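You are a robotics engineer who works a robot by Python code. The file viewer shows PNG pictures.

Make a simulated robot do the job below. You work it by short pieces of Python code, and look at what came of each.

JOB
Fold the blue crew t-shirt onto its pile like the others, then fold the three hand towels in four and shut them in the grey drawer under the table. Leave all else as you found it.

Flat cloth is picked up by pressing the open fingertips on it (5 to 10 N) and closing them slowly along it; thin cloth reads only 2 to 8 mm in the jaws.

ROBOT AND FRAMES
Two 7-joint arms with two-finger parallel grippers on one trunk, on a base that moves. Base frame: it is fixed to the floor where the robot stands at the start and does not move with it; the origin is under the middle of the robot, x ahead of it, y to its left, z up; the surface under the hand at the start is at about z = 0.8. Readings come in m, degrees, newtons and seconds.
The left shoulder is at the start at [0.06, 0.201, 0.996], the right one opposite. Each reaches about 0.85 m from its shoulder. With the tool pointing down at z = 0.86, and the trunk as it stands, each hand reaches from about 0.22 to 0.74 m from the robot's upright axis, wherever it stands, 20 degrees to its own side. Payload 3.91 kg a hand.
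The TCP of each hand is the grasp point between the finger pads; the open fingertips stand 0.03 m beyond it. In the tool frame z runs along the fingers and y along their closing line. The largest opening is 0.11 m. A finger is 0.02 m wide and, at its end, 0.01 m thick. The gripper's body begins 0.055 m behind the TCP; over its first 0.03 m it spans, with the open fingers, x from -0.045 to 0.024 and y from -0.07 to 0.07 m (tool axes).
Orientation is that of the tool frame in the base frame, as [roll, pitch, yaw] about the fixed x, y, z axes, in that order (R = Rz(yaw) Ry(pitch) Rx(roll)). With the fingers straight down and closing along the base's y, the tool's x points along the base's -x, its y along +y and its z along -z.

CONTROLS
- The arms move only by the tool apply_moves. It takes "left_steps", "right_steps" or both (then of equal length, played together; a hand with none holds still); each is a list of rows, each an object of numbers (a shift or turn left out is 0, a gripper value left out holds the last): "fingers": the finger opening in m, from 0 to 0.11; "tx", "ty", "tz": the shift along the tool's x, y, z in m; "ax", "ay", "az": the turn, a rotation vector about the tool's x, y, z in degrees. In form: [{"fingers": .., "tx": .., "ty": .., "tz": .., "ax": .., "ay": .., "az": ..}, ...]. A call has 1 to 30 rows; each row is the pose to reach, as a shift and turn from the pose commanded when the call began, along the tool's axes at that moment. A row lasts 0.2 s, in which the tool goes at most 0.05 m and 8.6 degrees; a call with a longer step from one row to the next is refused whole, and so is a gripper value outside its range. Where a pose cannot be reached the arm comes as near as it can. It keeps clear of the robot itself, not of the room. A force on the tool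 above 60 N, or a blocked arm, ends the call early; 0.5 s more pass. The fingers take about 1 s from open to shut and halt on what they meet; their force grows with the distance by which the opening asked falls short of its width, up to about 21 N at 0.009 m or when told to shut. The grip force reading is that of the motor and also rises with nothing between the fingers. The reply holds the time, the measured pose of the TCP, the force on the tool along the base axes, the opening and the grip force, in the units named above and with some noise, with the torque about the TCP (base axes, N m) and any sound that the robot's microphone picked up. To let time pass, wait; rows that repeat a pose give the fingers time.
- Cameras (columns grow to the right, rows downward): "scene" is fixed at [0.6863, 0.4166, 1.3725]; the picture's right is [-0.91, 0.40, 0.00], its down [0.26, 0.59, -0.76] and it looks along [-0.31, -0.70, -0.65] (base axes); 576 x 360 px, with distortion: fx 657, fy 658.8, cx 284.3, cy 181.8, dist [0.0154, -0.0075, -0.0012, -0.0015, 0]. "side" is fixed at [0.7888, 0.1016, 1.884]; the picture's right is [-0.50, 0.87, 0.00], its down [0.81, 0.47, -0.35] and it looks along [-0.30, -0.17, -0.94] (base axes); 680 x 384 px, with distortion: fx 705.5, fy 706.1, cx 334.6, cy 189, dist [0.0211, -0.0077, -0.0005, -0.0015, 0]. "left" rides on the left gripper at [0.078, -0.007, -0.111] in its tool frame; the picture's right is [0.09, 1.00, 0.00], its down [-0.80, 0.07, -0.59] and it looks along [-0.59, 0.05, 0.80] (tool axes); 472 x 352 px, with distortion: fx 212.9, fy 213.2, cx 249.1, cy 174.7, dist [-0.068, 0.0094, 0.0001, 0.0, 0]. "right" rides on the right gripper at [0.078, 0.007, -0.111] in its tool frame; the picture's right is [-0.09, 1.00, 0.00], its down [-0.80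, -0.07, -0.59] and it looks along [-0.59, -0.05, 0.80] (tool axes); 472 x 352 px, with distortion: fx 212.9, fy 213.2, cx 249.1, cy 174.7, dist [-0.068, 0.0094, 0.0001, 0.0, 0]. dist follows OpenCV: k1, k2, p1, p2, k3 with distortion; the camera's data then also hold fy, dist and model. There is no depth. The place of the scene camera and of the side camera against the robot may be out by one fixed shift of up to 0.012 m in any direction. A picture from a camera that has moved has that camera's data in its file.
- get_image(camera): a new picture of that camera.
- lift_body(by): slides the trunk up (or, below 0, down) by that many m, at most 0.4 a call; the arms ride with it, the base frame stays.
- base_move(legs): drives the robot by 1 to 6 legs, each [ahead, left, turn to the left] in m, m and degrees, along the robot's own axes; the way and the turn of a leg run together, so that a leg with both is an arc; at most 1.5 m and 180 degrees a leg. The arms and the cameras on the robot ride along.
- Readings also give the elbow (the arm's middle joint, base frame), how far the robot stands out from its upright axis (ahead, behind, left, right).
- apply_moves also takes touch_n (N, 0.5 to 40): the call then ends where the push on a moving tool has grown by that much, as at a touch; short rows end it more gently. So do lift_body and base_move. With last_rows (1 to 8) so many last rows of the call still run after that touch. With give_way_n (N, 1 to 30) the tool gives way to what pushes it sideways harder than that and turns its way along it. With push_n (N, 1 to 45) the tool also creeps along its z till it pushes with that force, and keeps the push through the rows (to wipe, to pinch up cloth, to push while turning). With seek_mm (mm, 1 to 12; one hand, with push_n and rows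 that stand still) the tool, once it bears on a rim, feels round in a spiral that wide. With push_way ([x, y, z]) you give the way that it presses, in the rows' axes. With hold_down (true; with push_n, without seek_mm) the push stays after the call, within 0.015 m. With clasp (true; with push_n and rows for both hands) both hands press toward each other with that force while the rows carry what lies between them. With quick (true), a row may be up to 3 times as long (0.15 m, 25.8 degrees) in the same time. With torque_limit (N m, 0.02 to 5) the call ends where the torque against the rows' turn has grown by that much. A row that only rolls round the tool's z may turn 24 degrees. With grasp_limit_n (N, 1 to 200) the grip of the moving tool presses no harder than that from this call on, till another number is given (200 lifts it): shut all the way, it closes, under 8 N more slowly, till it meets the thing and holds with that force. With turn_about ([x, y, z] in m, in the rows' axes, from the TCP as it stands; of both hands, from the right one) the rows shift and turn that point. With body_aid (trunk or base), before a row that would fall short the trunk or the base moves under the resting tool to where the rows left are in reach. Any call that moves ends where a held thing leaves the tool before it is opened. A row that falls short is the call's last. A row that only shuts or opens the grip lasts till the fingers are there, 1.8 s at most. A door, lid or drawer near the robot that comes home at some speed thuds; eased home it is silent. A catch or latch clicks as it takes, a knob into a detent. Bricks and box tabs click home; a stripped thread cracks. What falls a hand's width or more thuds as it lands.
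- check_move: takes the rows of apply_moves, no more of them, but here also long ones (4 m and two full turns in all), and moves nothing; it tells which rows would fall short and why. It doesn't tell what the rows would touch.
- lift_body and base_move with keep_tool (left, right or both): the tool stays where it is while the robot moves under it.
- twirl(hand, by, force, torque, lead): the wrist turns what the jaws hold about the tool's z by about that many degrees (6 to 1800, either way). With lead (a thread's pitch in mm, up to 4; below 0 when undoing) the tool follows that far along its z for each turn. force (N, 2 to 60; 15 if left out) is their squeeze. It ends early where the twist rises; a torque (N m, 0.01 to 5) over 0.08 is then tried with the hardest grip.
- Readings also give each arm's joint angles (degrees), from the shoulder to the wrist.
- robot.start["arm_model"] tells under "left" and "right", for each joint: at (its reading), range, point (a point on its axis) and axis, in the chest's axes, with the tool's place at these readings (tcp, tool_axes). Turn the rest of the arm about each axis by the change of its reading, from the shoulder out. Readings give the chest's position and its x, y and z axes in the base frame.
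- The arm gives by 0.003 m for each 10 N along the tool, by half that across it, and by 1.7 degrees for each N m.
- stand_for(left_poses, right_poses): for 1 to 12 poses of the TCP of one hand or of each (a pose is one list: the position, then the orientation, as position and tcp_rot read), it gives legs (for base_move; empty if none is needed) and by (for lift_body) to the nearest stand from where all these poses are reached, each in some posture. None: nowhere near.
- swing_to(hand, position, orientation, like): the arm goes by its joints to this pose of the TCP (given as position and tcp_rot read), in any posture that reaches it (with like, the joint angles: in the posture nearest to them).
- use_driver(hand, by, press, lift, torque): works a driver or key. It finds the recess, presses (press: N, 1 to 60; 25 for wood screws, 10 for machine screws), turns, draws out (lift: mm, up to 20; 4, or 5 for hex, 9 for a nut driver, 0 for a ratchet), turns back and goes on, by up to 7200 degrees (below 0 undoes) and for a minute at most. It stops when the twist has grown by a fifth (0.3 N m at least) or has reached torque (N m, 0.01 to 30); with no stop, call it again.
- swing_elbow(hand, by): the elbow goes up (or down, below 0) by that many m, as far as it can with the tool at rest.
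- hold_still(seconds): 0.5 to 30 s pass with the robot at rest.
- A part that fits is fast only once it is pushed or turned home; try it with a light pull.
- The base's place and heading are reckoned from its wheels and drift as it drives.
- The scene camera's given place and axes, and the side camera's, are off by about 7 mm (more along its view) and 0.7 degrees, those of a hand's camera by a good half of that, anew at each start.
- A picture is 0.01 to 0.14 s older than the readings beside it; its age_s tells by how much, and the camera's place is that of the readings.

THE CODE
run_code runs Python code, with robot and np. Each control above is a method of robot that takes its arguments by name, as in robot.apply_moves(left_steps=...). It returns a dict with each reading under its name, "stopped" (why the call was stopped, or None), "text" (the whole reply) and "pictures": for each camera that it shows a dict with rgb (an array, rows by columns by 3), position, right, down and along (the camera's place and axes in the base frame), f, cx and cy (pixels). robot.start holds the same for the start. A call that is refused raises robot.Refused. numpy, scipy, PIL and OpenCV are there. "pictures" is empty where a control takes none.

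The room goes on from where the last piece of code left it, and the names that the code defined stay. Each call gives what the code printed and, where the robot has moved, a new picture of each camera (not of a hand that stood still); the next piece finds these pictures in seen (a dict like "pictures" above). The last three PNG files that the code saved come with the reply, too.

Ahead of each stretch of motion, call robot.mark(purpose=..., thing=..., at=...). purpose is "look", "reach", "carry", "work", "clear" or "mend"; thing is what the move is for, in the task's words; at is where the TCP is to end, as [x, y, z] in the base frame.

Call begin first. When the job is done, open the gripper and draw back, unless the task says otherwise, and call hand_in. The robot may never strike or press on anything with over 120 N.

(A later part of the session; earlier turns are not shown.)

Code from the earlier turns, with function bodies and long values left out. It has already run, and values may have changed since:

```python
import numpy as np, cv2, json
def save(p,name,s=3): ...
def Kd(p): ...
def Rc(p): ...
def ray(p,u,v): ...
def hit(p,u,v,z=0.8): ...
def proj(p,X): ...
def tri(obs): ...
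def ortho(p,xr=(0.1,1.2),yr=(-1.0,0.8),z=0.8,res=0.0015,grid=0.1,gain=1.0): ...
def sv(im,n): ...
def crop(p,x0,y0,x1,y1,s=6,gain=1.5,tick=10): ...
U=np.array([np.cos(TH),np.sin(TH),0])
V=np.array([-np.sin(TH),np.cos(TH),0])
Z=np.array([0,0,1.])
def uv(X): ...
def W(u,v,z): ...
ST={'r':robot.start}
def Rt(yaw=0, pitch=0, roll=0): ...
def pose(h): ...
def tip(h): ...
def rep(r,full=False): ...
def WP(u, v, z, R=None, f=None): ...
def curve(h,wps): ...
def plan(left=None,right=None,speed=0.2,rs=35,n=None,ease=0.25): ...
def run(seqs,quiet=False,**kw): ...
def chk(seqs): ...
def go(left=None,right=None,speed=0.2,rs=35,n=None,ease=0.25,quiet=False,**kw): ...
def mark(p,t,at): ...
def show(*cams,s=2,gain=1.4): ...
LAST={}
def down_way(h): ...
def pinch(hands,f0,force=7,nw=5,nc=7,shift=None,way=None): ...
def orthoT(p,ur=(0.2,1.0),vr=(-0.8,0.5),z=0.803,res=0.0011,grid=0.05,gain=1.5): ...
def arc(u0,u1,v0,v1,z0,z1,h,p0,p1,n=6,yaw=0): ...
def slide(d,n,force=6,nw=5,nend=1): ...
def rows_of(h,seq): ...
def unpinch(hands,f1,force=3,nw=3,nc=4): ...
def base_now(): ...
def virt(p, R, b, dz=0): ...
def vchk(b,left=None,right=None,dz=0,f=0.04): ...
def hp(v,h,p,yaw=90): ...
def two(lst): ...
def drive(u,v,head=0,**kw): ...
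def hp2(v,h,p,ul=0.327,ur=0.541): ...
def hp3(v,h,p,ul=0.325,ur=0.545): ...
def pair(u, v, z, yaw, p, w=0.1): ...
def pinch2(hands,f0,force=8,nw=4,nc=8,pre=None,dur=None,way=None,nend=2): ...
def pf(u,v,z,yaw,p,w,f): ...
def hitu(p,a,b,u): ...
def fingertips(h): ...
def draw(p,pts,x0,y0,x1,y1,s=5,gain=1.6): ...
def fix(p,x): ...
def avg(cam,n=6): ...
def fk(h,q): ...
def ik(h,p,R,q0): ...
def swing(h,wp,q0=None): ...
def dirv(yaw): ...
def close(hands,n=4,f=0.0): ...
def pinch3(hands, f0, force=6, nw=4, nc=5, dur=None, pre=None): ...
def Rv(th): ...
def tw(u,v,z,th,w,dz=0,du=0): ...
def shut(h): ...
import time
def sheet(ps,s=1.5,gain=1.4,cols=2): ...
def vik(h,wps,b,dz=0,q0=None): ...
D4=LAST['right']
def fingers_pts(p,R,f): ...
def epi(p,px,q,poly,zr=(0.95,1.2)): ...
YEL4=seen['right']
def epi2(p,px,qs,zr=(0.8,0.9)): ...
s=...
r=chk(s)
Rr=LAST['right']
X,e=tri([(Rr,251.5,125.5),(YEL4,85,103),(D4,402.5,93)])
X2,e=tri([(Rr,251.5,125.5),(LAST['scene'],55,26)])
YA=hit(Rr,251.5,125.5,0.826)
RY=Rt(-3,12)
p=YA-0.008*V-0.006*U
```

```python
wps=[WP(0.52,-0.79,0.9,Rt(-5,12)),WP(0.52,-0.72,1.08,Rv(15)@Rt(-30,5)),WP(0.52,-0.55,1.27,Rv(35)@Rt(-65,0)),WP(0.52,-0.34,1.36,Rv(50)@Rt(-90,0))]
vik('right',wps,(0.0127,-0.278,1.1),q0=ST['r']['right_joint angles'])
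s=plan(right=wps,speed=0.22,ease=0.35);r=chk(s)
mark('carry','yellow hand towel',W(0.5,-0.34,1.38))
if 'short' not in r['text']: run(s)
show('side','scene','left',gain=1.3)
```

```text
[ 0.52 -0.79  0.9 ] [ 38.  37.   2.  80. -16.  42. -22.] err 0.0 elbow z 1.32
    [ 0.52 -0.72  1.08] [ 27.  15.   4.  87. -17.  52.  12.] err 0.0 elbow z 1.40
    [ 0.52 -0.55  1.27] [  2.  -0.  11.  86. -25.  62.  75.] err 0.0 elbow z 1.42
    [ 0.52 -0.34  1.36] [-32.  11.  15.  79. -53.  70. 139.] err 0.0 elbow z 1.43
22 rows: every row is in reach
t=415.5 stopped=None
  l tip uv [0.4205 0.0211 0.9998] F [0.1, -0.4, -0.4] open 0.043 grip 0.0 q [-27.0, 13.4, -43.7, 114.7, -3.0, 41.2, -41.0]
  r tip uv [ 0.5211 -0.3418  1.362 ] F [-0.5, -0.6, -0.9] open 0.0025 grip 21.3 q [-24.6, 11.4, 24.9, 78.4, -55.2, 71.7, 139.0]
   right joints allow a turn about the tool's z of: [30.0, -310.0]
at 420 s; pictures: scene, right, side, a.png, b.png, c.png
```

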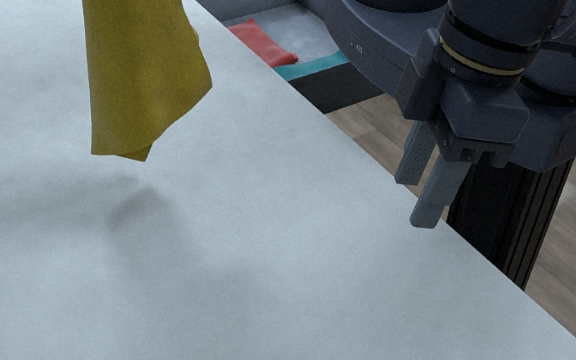

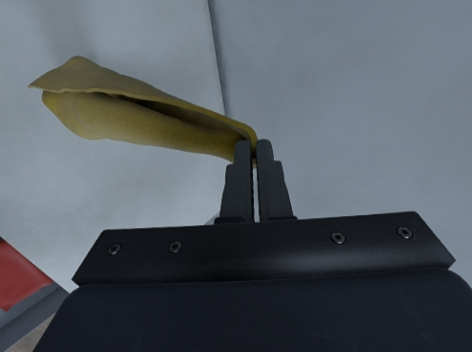

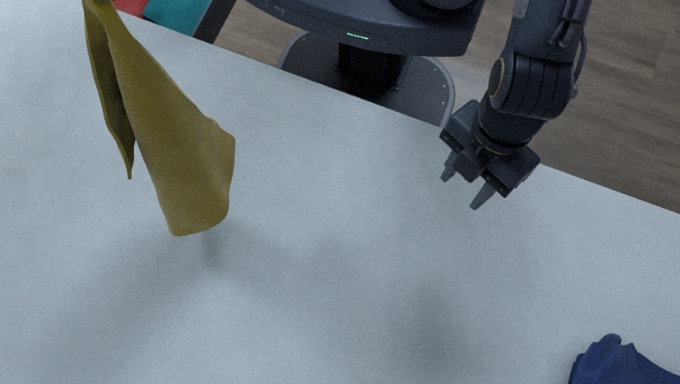

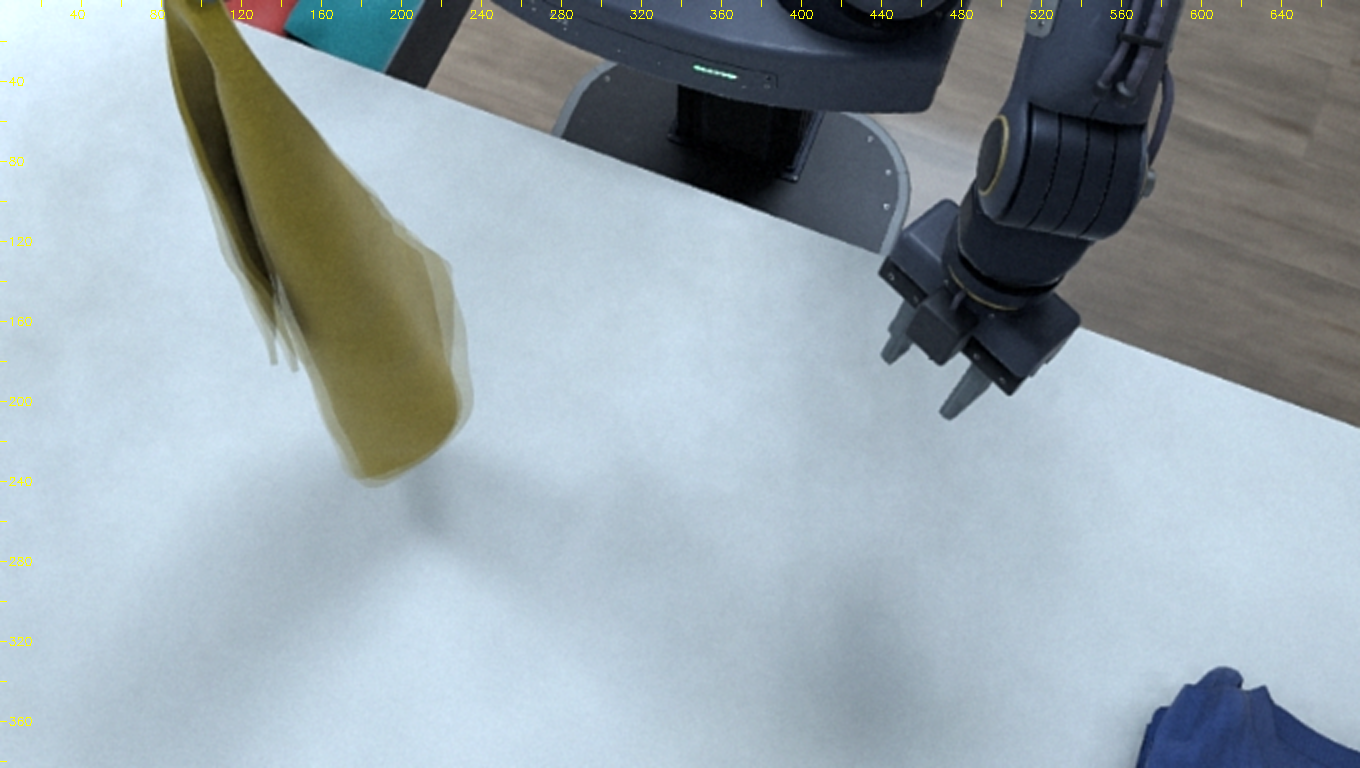

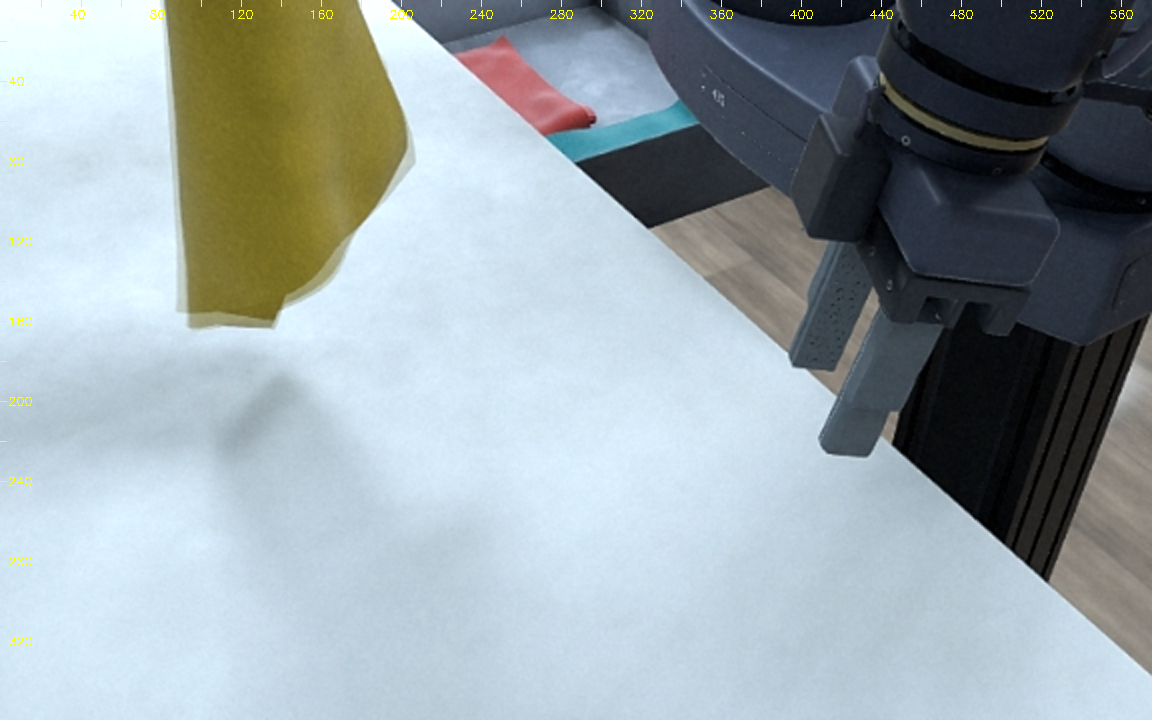

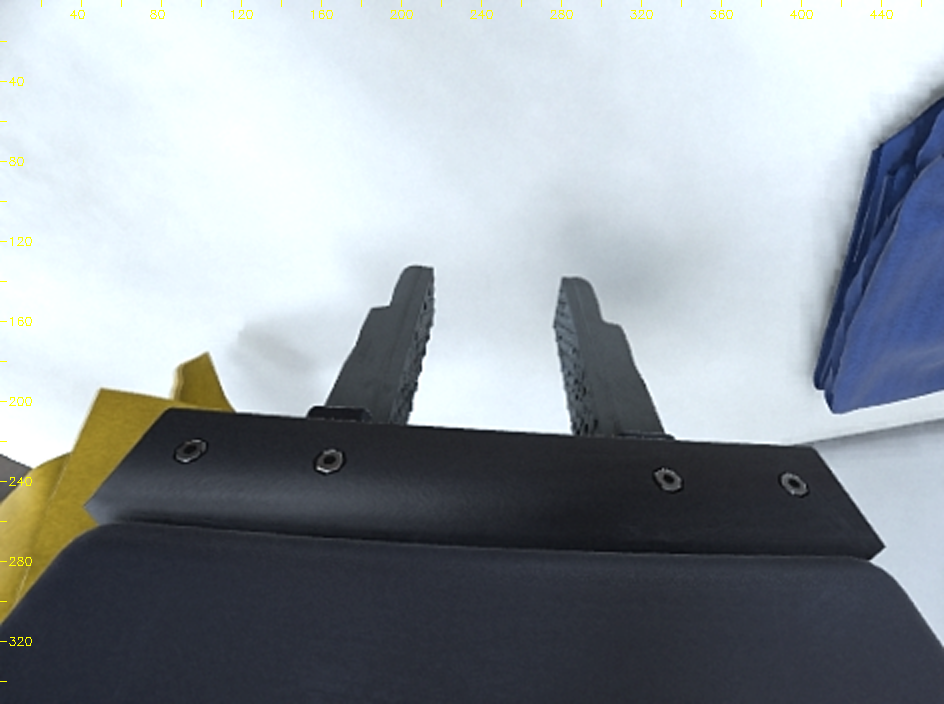

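```python
time.sleep(3)
a=[avg('scene',1) for i in range(4)]
print([float(np.abs(a[i]['rgb'].astype(float)-a[0]['rgb'])[0:170,80:220].mean()) for i in range(4)])
S_,Sc_,Lc,Rr=[avg(c,1) for c in('side','scene','left','right')]
sv(crop(S_,60,0,280,260,4,1.7),'a.png');sv(crop(Sc_,60,0,260,200,5,1.7),'b.png')
sv(np.hstack([crop(Lc,0,150,140,340,4,1.5),crop(Rr,10,20,280,210,4,2.0)]),'c.png')
```

```text
[0.0, 2.181358543417367, 2.1827450980392156, 2.207296918767507]
at 420 s; pictures: a.png, b.png, c.png
```

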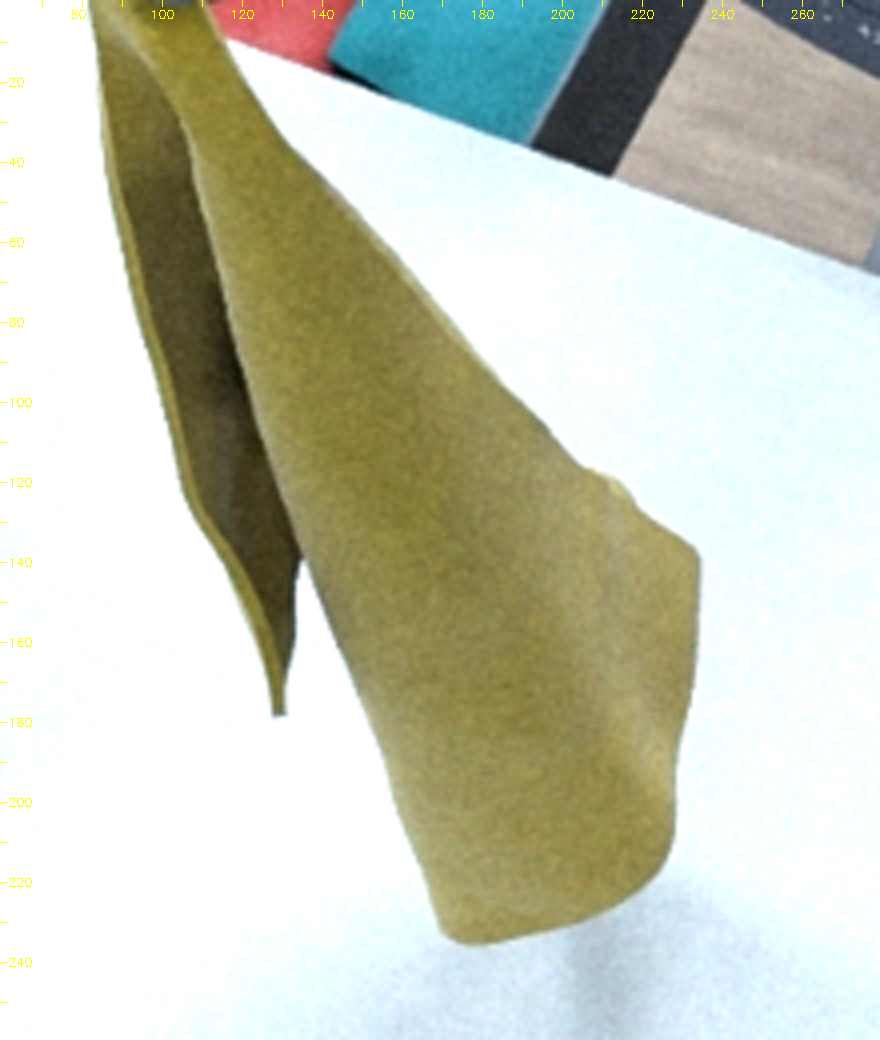

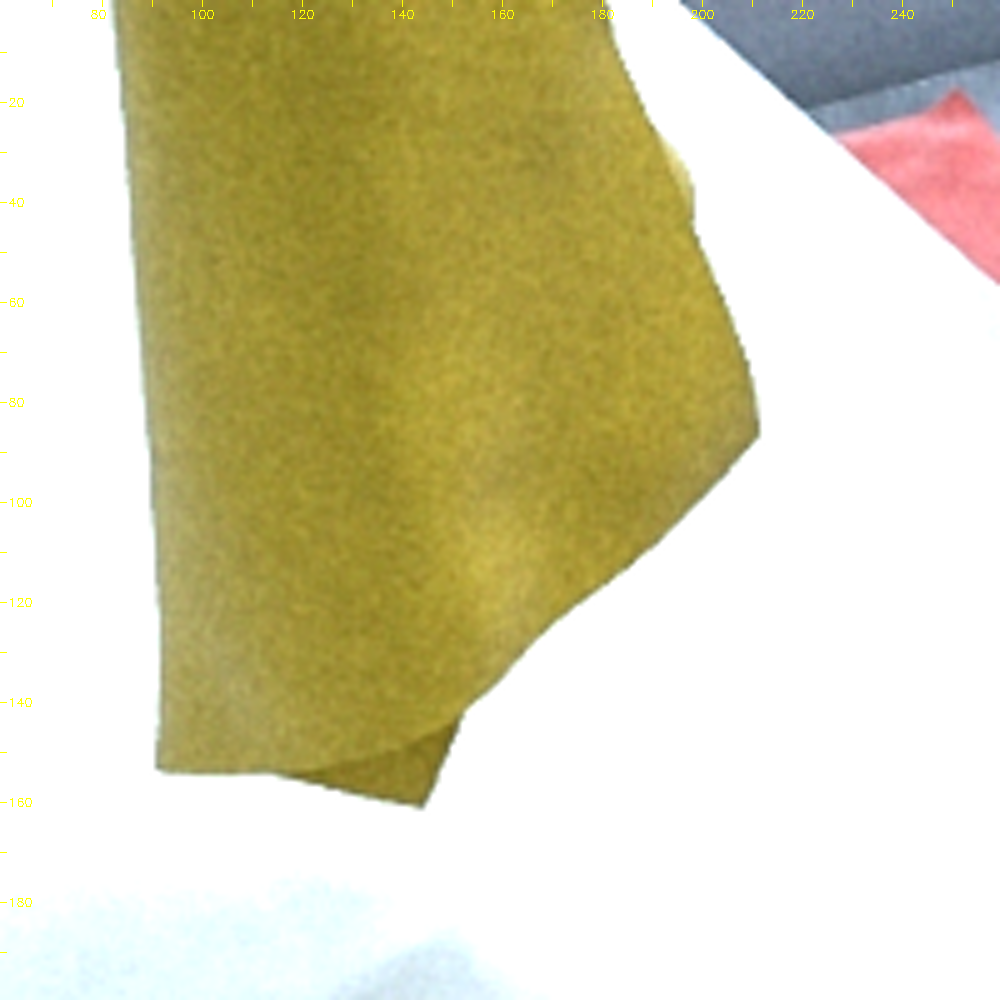

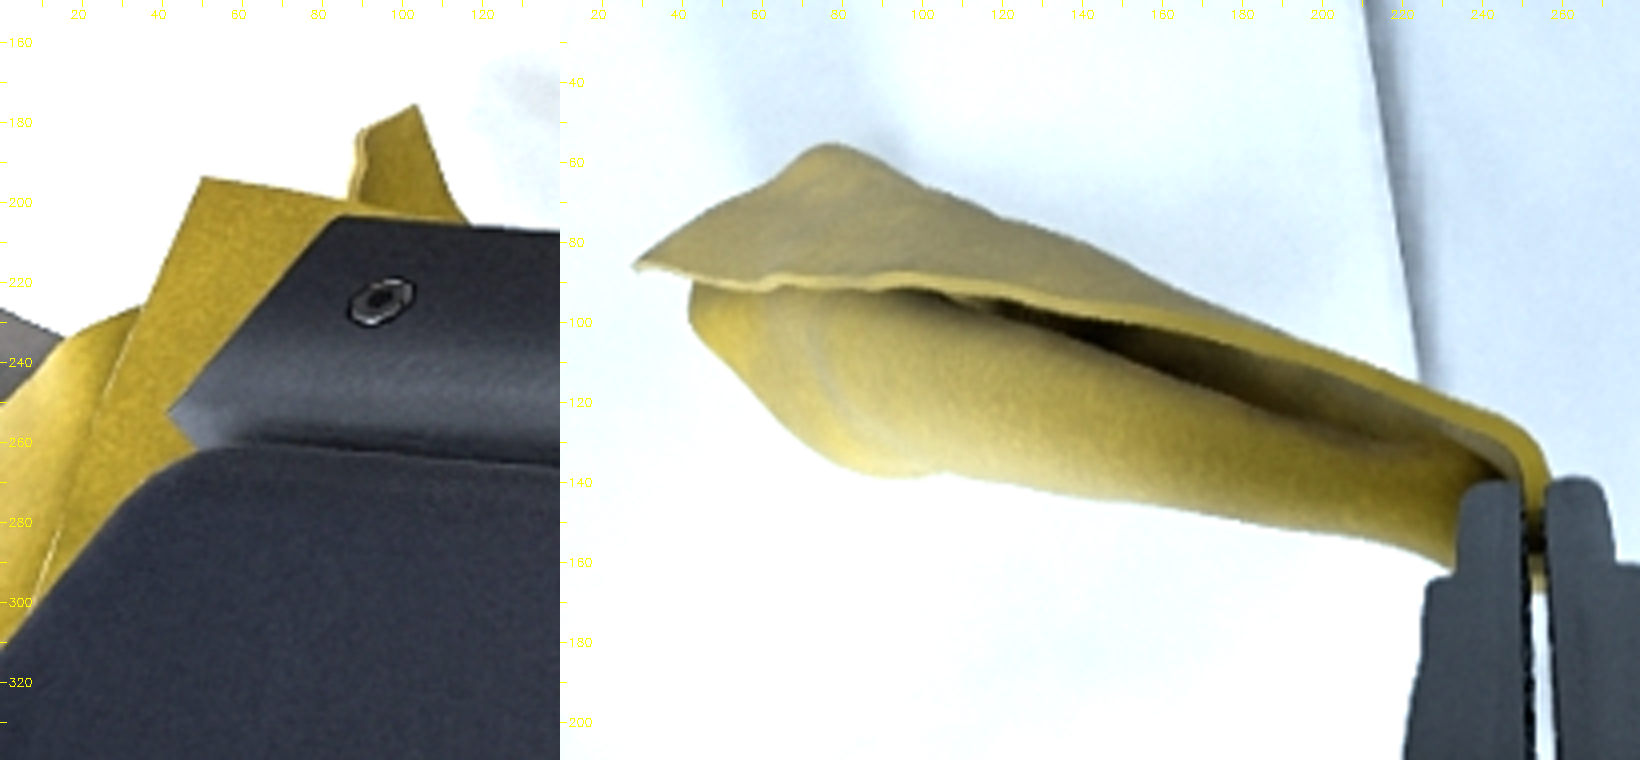

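```python
def locE(S_,Sc_,Lc,Rr,pxs):
    X,e=tri([(p,*px) for p,px in zip((S_,Sc_,Lc,Rr),pxs) if px]);print(uv(X),np.round(e,4),'dist %.3f'%np.linalg.norm(X-tip('right')));return X
E=locE(S_,Sc_,Lc,Rr,[(234,138),(211.5,86.5),(50,194),(28,86)])
locE(S_,Sc_,Lc,Rr,[None,(144,161),(103,175.5),None])
locE(S_,Sc_,Lc,Rr,[(212,120),(197,36),None,(65,89)])
print('short edge',epi(Sc_,(170,123),S_,[(234,140),(233,170),(229,190),(227,212),(215,224),(180,235)],(0.82,1.0)))
for px in [(190,108),(170,123),(145,146)]:
    d,X=epi(Sc_,px,S_,[(234,140),(233,170),(229,190),(227,212),(215,224),(180,235)],(0.82,1.0));print(px,round(d,1),uv(X))
rep(robot.hold_still(seconds=5))
S_,Sc_,Lc,Rr=[avg(c,1) for c in('side','scene','left','right')]
sv(crop(S_,60,0,280,260,4,1.7),'a.png');sv(crop(Sc_,60,0,260,200,5,1.7),'b.png')
sv(np.hstack([crop(Lc,0,150,140,340,4,1.5),crop(Rr,10,20,280,210,4,2.0)]),'c.png')
```

```text
[ 0.4471 -0.3077  0.9458] [0.0027 0.0037 0.0024 0.0042] dist 0.424
[ 0.5294 -0.3635  0.8253] [0.0019 0.0019] dist 0.537
[ 0.4686 -0.3165  1.0186] [0.0111 0.0117 0.0126] dist 0.348
short edge (np.float64(0.0993786212248986), array([ 0.5475, -0.2188,  0.923 ]))
(190, 108) 0.2 [ 0.484  -0.2969  0.93  ]
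(170, 123) 0.1 [ 0.5133 -0.2902  0.923 ]
(145, 146) 0.2 [ 0.5492 -0.2831  0.908 ]
t=424.9 stopped=None
  l tip uv [0.4204 0.0211 0.9998] F [-0.1, -0.5, -0.2] open 0.043 grip 0.0 q [-27.0, 13.4, -43.7, 114.7, -3.0, 41.2, -41.0]
  r tip uv [ 0.5209 -0.3421  1.362 ] F [-0.6, -0.7, -0.8] open 0.0025 grip 21.3 q [-24.5, 11.4, 24.9, 78.5, -55.1, 71.7, 138.9]
at 426 s; pictures: scene, side, a.png, b.png, c.png
```

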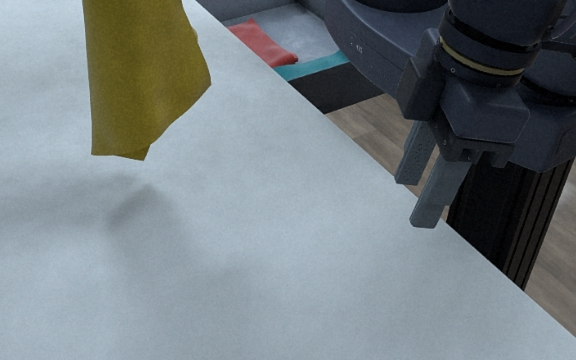

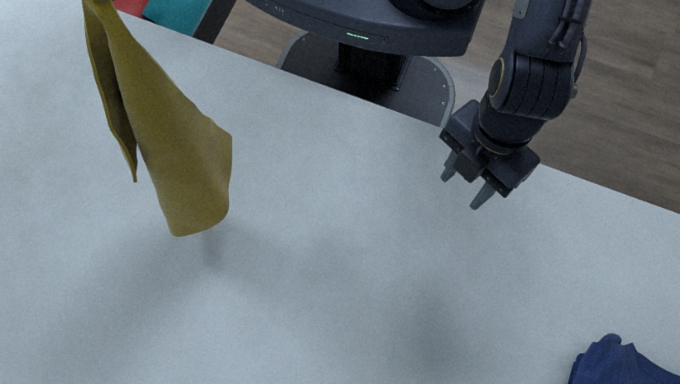

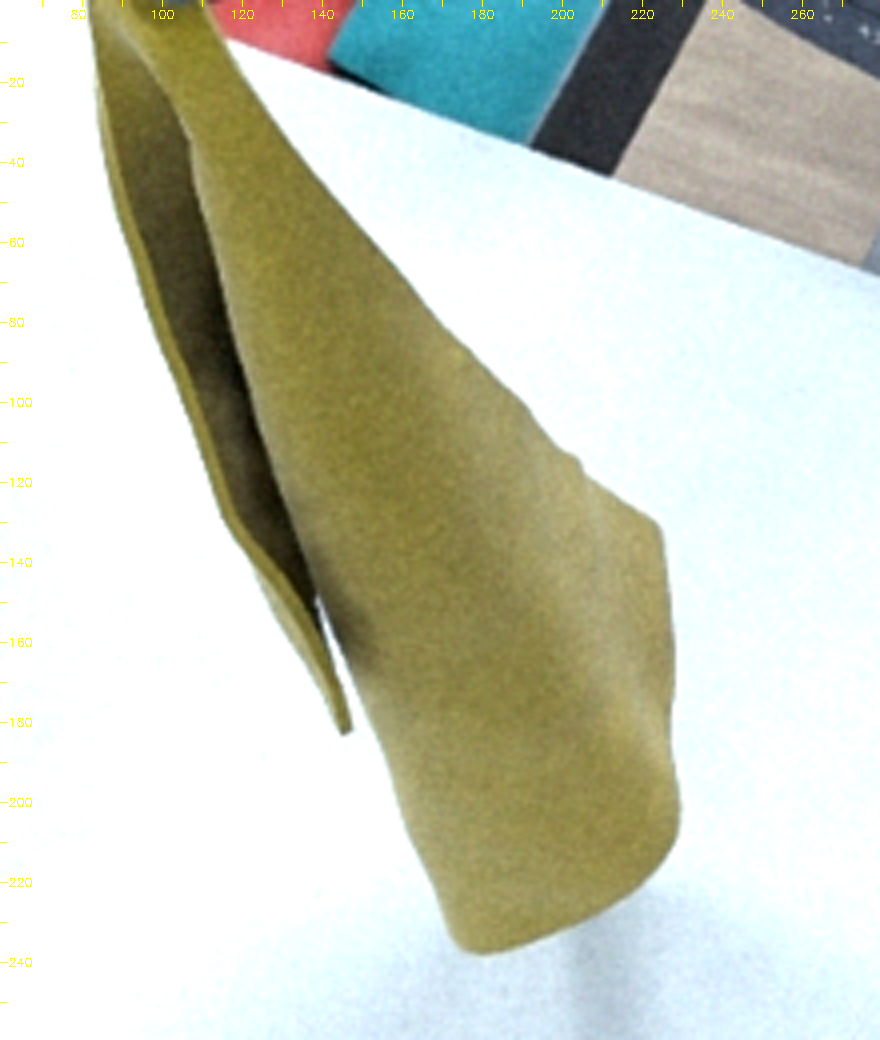

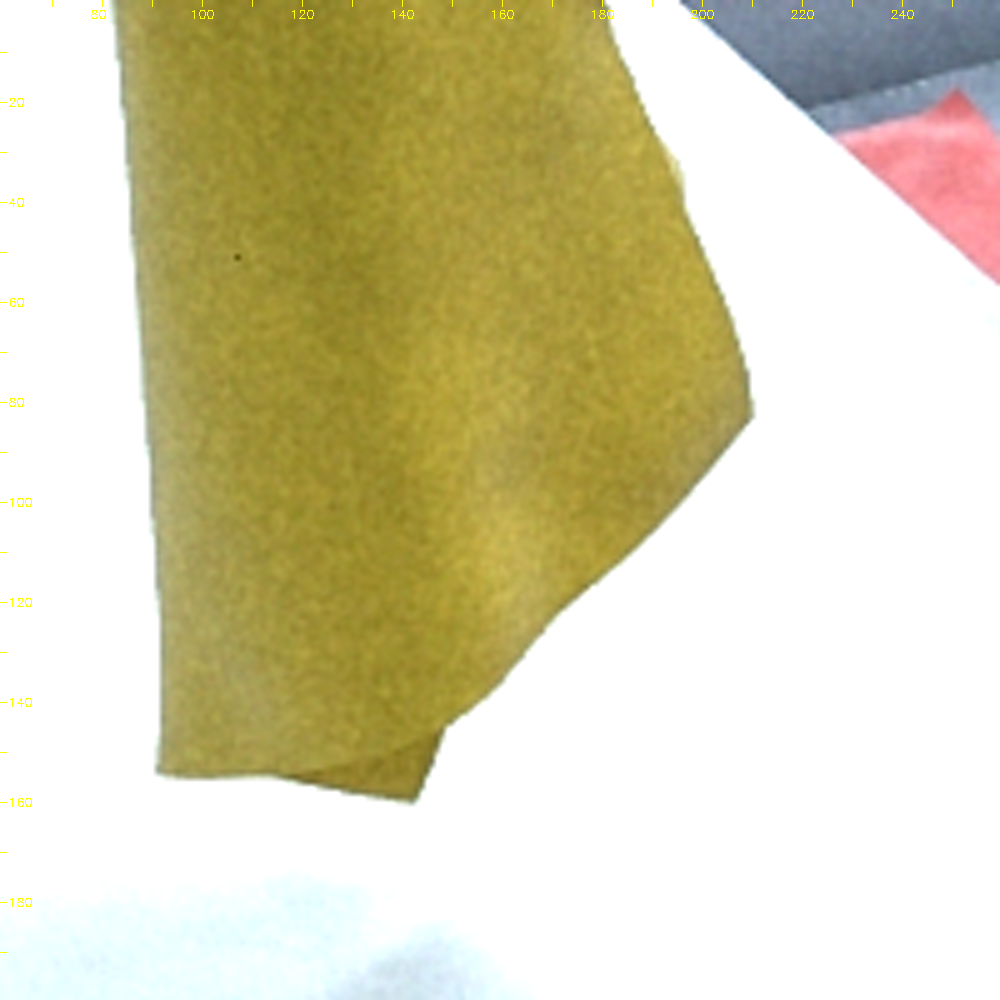

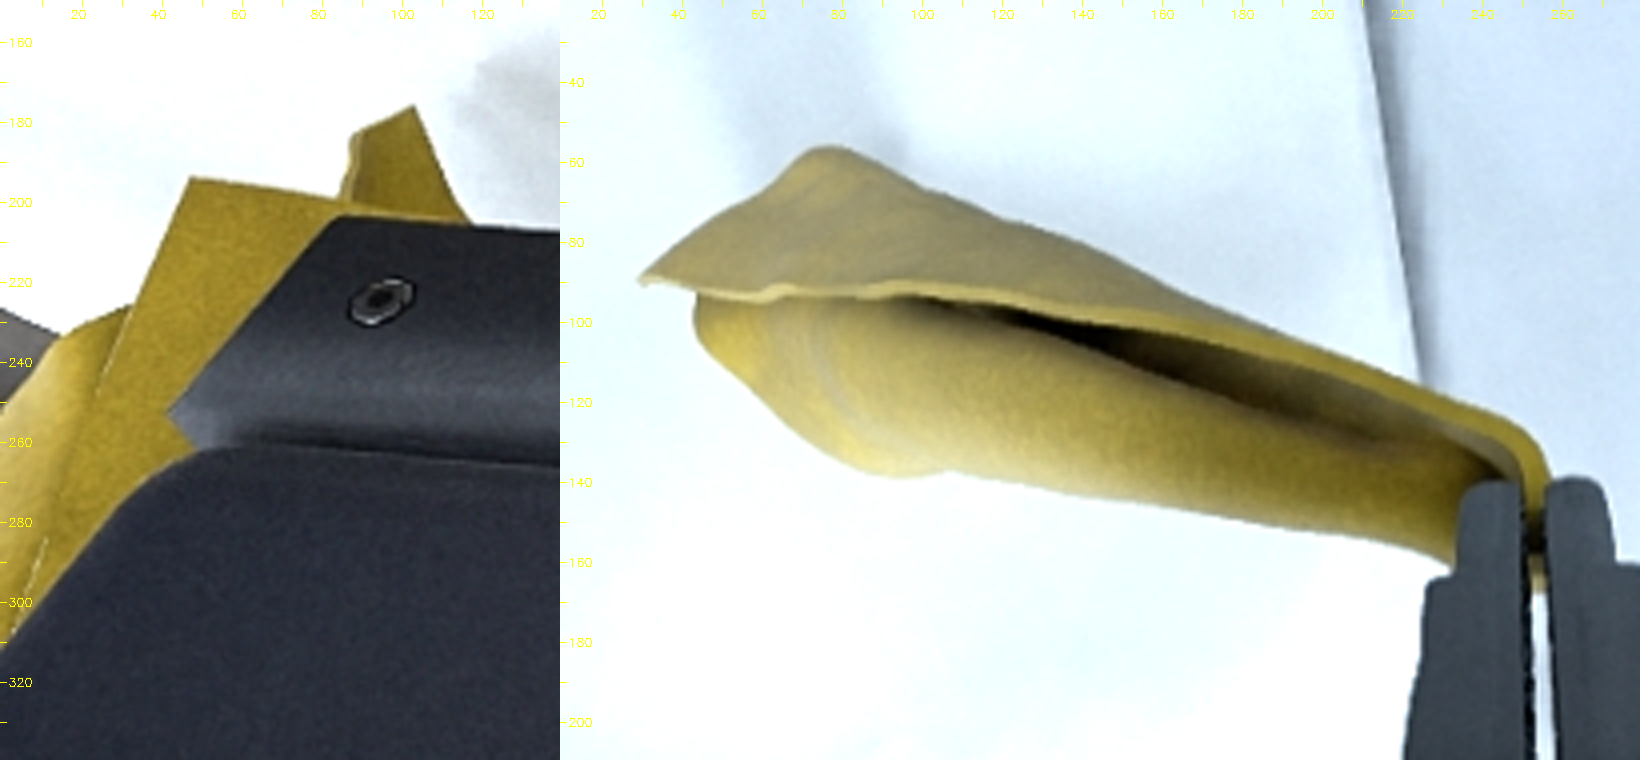

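```python
E=locE(S_,Sc_,Lc,Rr,[(225,131),(210,82.5),(47,193.5),(29,90)])
locE(S_,Sc_,Lc,Rr,[None,None,(13,234),(43,100)])
b=(0.0127,-0.278,1.1)
for E_,yw,p_ in [((0.447,-0.315),10,55),((0.447,-0.315),0,50),((0.53,-0.2),10,60),((0.55,-0.15),10,65)]:
    R_=Rt(yw,p_);t=W(*E_,0.952)+0.022*dirv(yw)
    wps=[(t-0.09*dirv(yw)+0.03*Z,R_,0.05),(t,R_,0.05)]
    print(E_,yw,p_);vik('left',wps,b,q0=[-40,40,-10,120,-60,-30,60]);chk(plan(left=wps))
```

```text
[ 0.4447 -0.3179  0.9456] [0.0093 0.0038 0.0022 0.0074] dist 0.424
[ 0.4465 -0.3229  1.0129] [0.0014 0.0014] dist 0.357
(0.447, -0.315) 10 55
    [ 0.38   -0.3268  0.982 ] [-82.  51. -18. 123. -81.  47. 147.] err 0.0 elbow z 1.40
    [ 0.4687 -0.3112  0.952 ] [-68.  57. -20. 116. -97.  42. 151.] err 0.0 elbow z 1.37
18 rows: every row is in reach
(0.447, -0.315) 0 50
    [ 0.379 -0.315  0.982] [-64.  42.  -2. 130.  83. -50. -35.] err 0.0 elbow z 1.41
    [ 0.469 -0.315  0.952] [-50.  50.  -4. 120.  70. -45. -37.] err 0.0 elbow z 1.38
17 rows: every row is in reach
(0.53, -0.2) 10 60
    [ 0.463  -0.2118  0.982 ] [-51.  44. -12. 133.  61. -56. -21.] err 0.0 elbow z 1.40
    [ 0.5517 -0.1962  0.952 ] [-38.  51. -14. 120.  50. -51. -22.] err 0.0 elbow z 1.36
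13 rows: every row is in reach
(0.55, -0.15) 10 65
    [ 0.483  -0.1618  0.982 ] [-43.  45. -16. 137.  45. -62. -12.] err 0.0 elbow z 1.39
    [ 0.5717 -0.1462  0.952 ] [-32.  52. -17. 121.  36. -55. -15.] err 0.0 elbow z 1.35
13 rows: every row is in reach
at 426 s; pictures: scene, side
```

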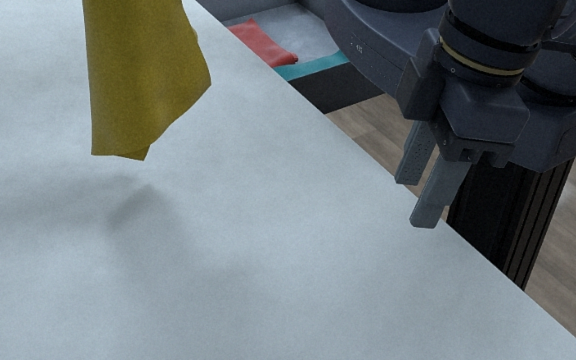

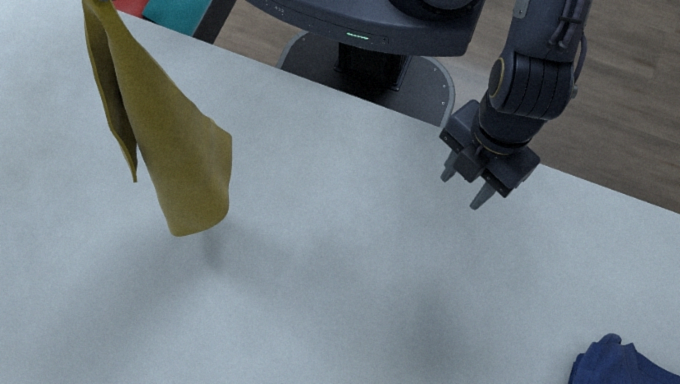

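```python
RE=Rt(-8,50);tE=W(0.446,-0.315,0.953)+0.021*dirv(-8)
mark('reach','yellow hand towel',tE-0.03*RE[:,2])
s=plan(left=[WP(0.39,-0.16,1.0,Rt(-18,32),0.05),(tE-0.065*dirv(-8)+0.022*Z,RE,0.056)],speed=0.22);r=chk(s)
if 'short' not in r['text']: run(s)
S_,Sc_,Lc,Rr=[avg(c,1) for c in('side','scene','left','right')]
sv(crop(Lc,0,0,472,352,2,1.5,20),'a.png');sv(crop(Sc_,60,0,360,200,4,1.5),'b.png');sv(crop(S_,100,0,380,260,4,1.5),'c.png')
```

```text
9 rows: every row is in reach
t=429.6 stopped=None
  l tip uv [ 0.4027 -0.3104  0.9754] F [-0.6, -0.6, 0.2] open 0.0565 grip 0.1 q [-90.4, 51.1, -42.1, 132.8, 53.5, -19.5, -6.8]
  r tip uv [ 0.5209 -0.3434  1.3619] F [-0.5, -0.5, -0.8] open 0.0025 grip 20.9 q [-24.5, 11.4, 24.8, 78.5, -55.1, 71.6, 139.0]
   left joints allow a turn about the tool's z of: [0.0, -210.0]
at 430 s; pictures: scene, left, side, a.png, b.png, c.png
```

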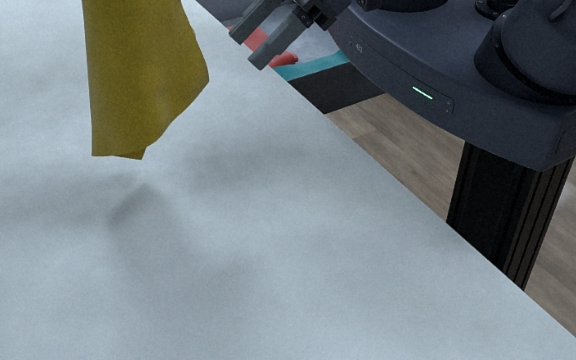

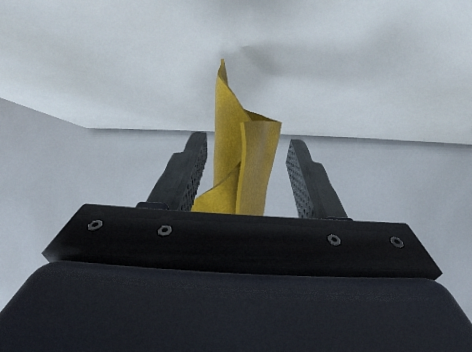

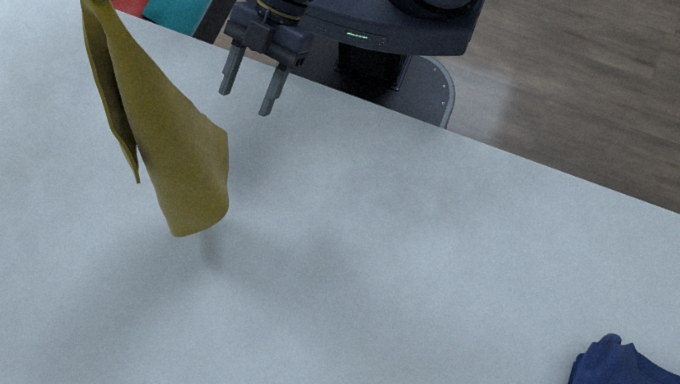

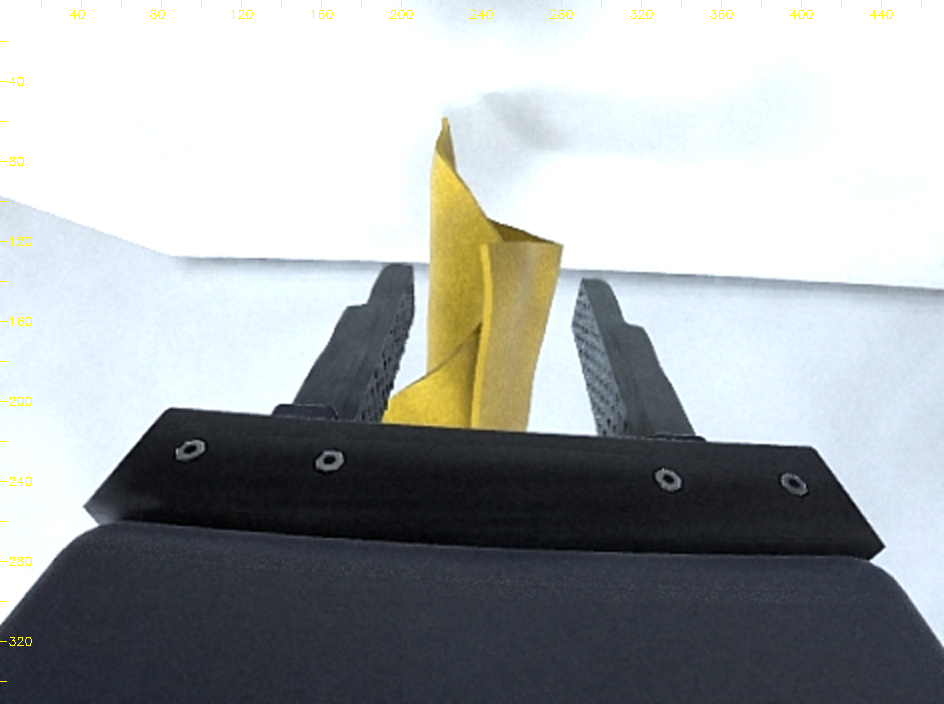

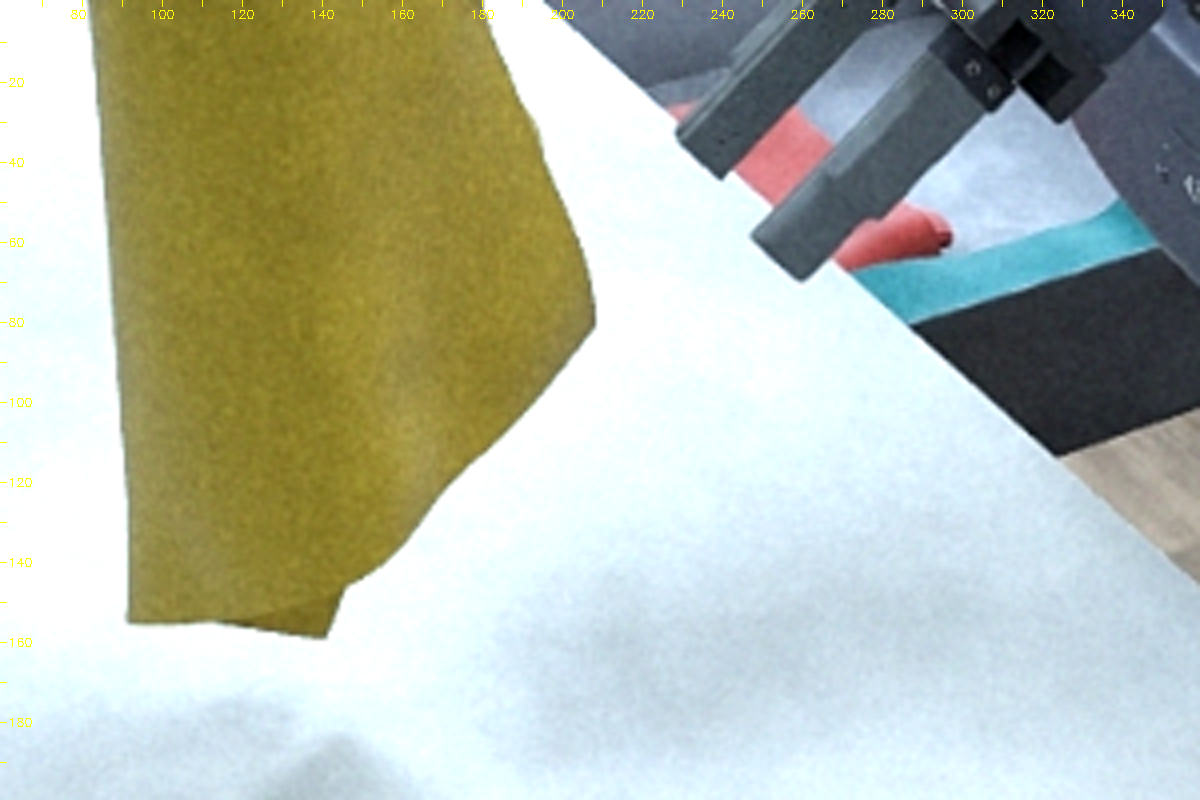

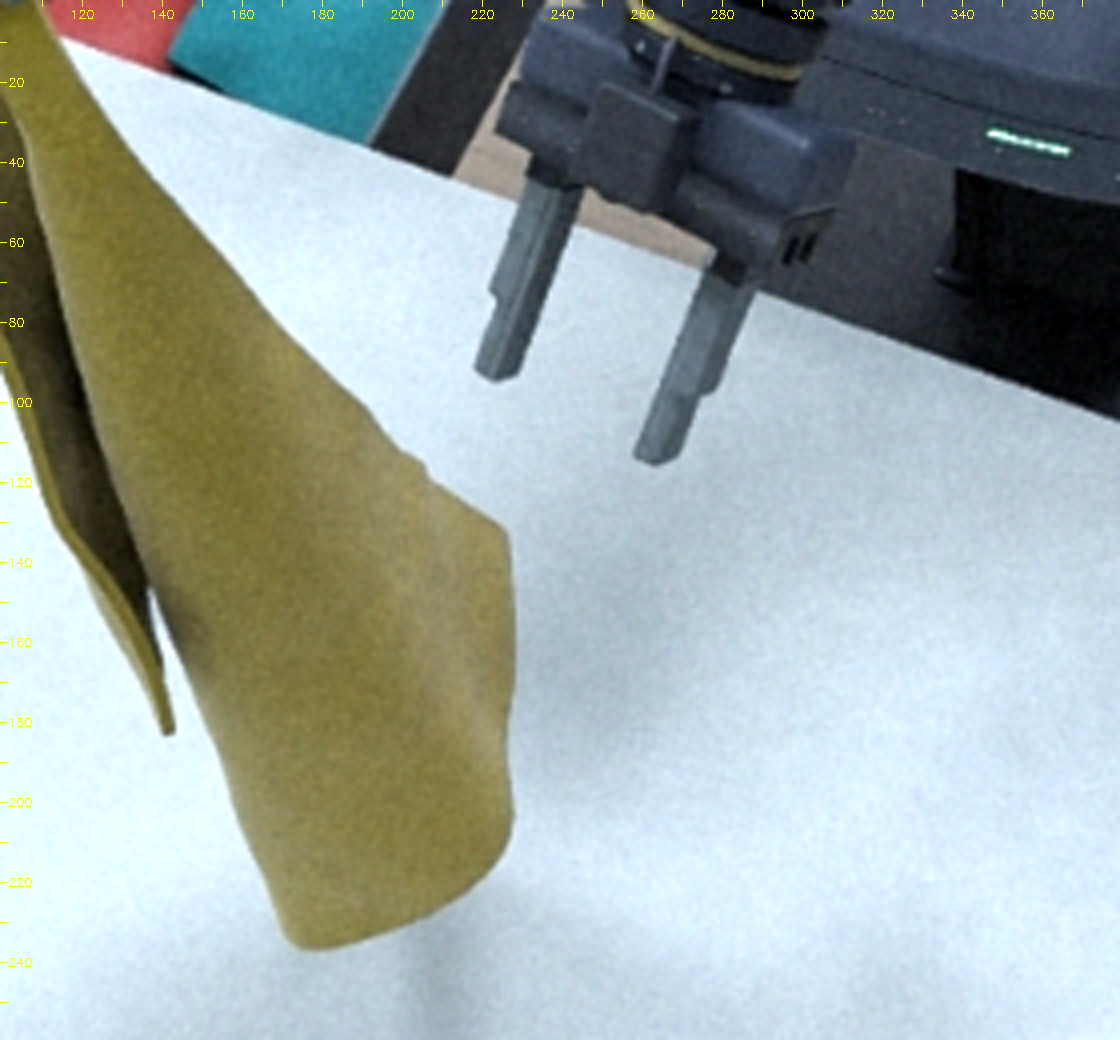

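```python
E,e=tri([(Lc,242,121),(Sc_,208,80.5),(S_,226,133)]);print(uv(E),np.round(e,4))
sv(crop(Rr,10,30,160,160,7,2.0),'a.png')
pl=[(44,92),(43,103),(55,116),(70,131),(85,138),(100,138)]
for px in [(238,162),(215,186),(198,199),(191,209)]:
    best=[]
    for uu in np.arange(0.43,0.58,0.01):
        X=hitu(Lc,*px,uu);best.append((round(uu,2),np.round(uv(X)[1:],3).tolist(),np.round(proj(Rr,X)).tolist(),np.round(proj(Sc_,X)).tolist()))
    print(px);[print('   ',b) for b in best[::2]]
```

```text
[ 0.4443 -0.3247  0.9415] [0.0014 0.0015 0.0021]
(238, 162)
    (np.float64(0.43), [-0.322, 0.983], [27.0, 101.0], [219.0, 47.0])
    (np.float64(0.45), [-0.325, 0.981], [42.0, 98.0], [202.0, 52.0])
    (np.float64(0.47), [-0.328, 0.978], [56.0, 96.0], [186.0, 57.0])
    (np.float64(0.49), [-0.331, 0.975], [69.0, 94.0], [170.0, 63.0])
    (np.float64(0.51), [-0.334, 0.973], [82.0, 92.0], [153.0, 68.0])
    (np.float64(0.53), [-0.336, 0.97], [93.0, 90.0], [136.0, 73.0])
    (np.float64(0.55), [-0.339, 0.968], [104.0, 89.0], [119.0, 79.0])
    (np.float64(0.57), [-0.342, 0.965], [114.0, 87.0], [101.0, 84.0])
(215, 186)
    (np.float64(0.43), [-0.341, 1.005], [36.0, 115.0], [210.0, 23.0])
    (np.float64(0.45), [-0.346, 1.005], [52.0, 113.0], [193.0, 26.0])
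    (np.float64(0.47), [-0.351, 1.005], [67.0, 111.0], [176.0, 28.0])
    (np.float64(0.49), [-0.356, 1.005], [81.0, 110.0], [158.0, 31.0])
    (np.float64(0.51), [-0.361, 1.005], [94.0, 109.0], [140.0, 33.0])
    (np.float64(0.53), [-0.366, 1.005], [107.0, 108.0], [122.0, 35.0])
    (np.float64(0.55), [-0.37, 1.005], [118.0, 107.0], [104.0, 38.0])
    (np.float64(0.57), [-0.375, 1.005], [129.0, 106.0], [85.0, 41.0])
(198, 199)
    (np.float64(0.43), [-0.356, 1.018], [43.0, 125.0], [204.0, 9.0])
    (np.float64(0.45), [-0.362, 1.019], [59.0, 124.0], [186.0, 9.0])
    (np.float64(0.47), [-0.369, 1.02], [75.0, 123.0], [168.0, 10.0])
    (np.float64(0.49), [-0.375, 1.022], [89.0, 122.0], [150.0, 11.0])
    (np.float64(0.51), [-0.381, 1.023], [103.0, 121.0], [131.0, 11.0])
    (np.float64(0.53), [-0.388, 1.024], [116.0, 121.0], [113.0, 12.0])
    (np.float64(0.55), [-0.394, 1.025], [127.0, 120.0], [94.0, 13.0])
    (np.float64(0.57), [-0.401, 1.027], [139.0, 120.0], [74.0, 14.0])
(191, 209)
    (np.float64(0.43), [-0.361, 1.027], [46.0, 129.0], [201.0, -1.0])
    (np.float64(0.45), [-0.368, 1.03], [63.0, 129.0], [183.0, -1.0])
    (np.float64(0.47), [-0.375, 1.032], [79.0, 128.0], [165.0, -1.0])
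    (np.float64(0.49), [-0.382, 1.034], [94.0, 127.0], [146.0, -2.0])
    (np.float64(0.51), [-0.39, 1.036], [108.0, 127.0], [127.0, -2.0])
    (np.float64(0.53), [-0.397, 1.038], [121.0, 127.0], [108.0, -3.0])
    (np.float64(0.55), [-0.404, 1.041], [133.0, 126.0], [88.0, -3.0])
    (np.float64(0.57), [-0.411, 1.043], [144.0, 126.0], [69.0, -3.0])
at 430 s; pictures: a.png
```

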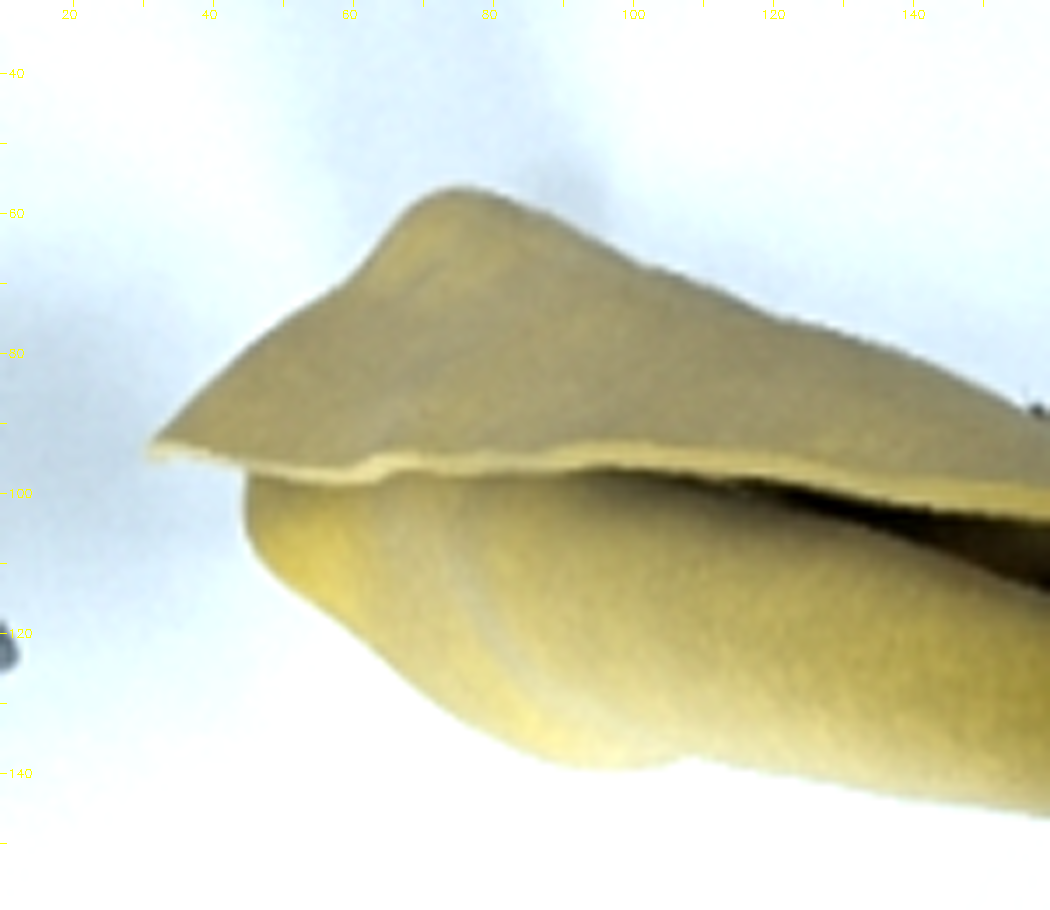

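```python
tE=W(0.462,-0.321,0.947)
mark('reach','yellow hand towel',tE-0.03*RE[:,2])
s=plan(left=[(tE-0.03*U+0.002*Z,RE,0.045),(tE,RE,0.036)],speed=0.09);r=chk(s)
if 'short' not in r['text']:
    run(s,quiet=True);shut('left')
S_,Sc_,Lc,Rr=[avg(c,1) for c in('side','scene','left','right')]
sv(crop(Lc,150,30,350,230,4,1.5),'a.png');sv(crop(Sc_,60,0,360,200,4,1.5),'b.png');sv(crop(Rr,0,30,160,180,6,2.0),'c.png')
```

```text
5 rows: every row is in reach
t=432.8 stopped=None
  l tip uv [ 0.4621 -0.3203  0.947 ] F [-0.5, -0.1, 0.2] open 0.003 grip 20.9 q [-75.6, 56.6, -36.1, 124.1, 43.3, -23.0, -2.8]
  r tip uv [ 0.5209 -0.3436  1.3619] F [-0.5, -0.3, -0.7] open 0.0025 grip 20.8 q [-24.5, 11.4, 24.9, 78.5, -55.1, 71.7, 139.0]
   left joints allow a turn about the tool's z of: [150.0, -280.0]
at 434 s; pictures: scene, left, side, a.png, b.png, c.png
```

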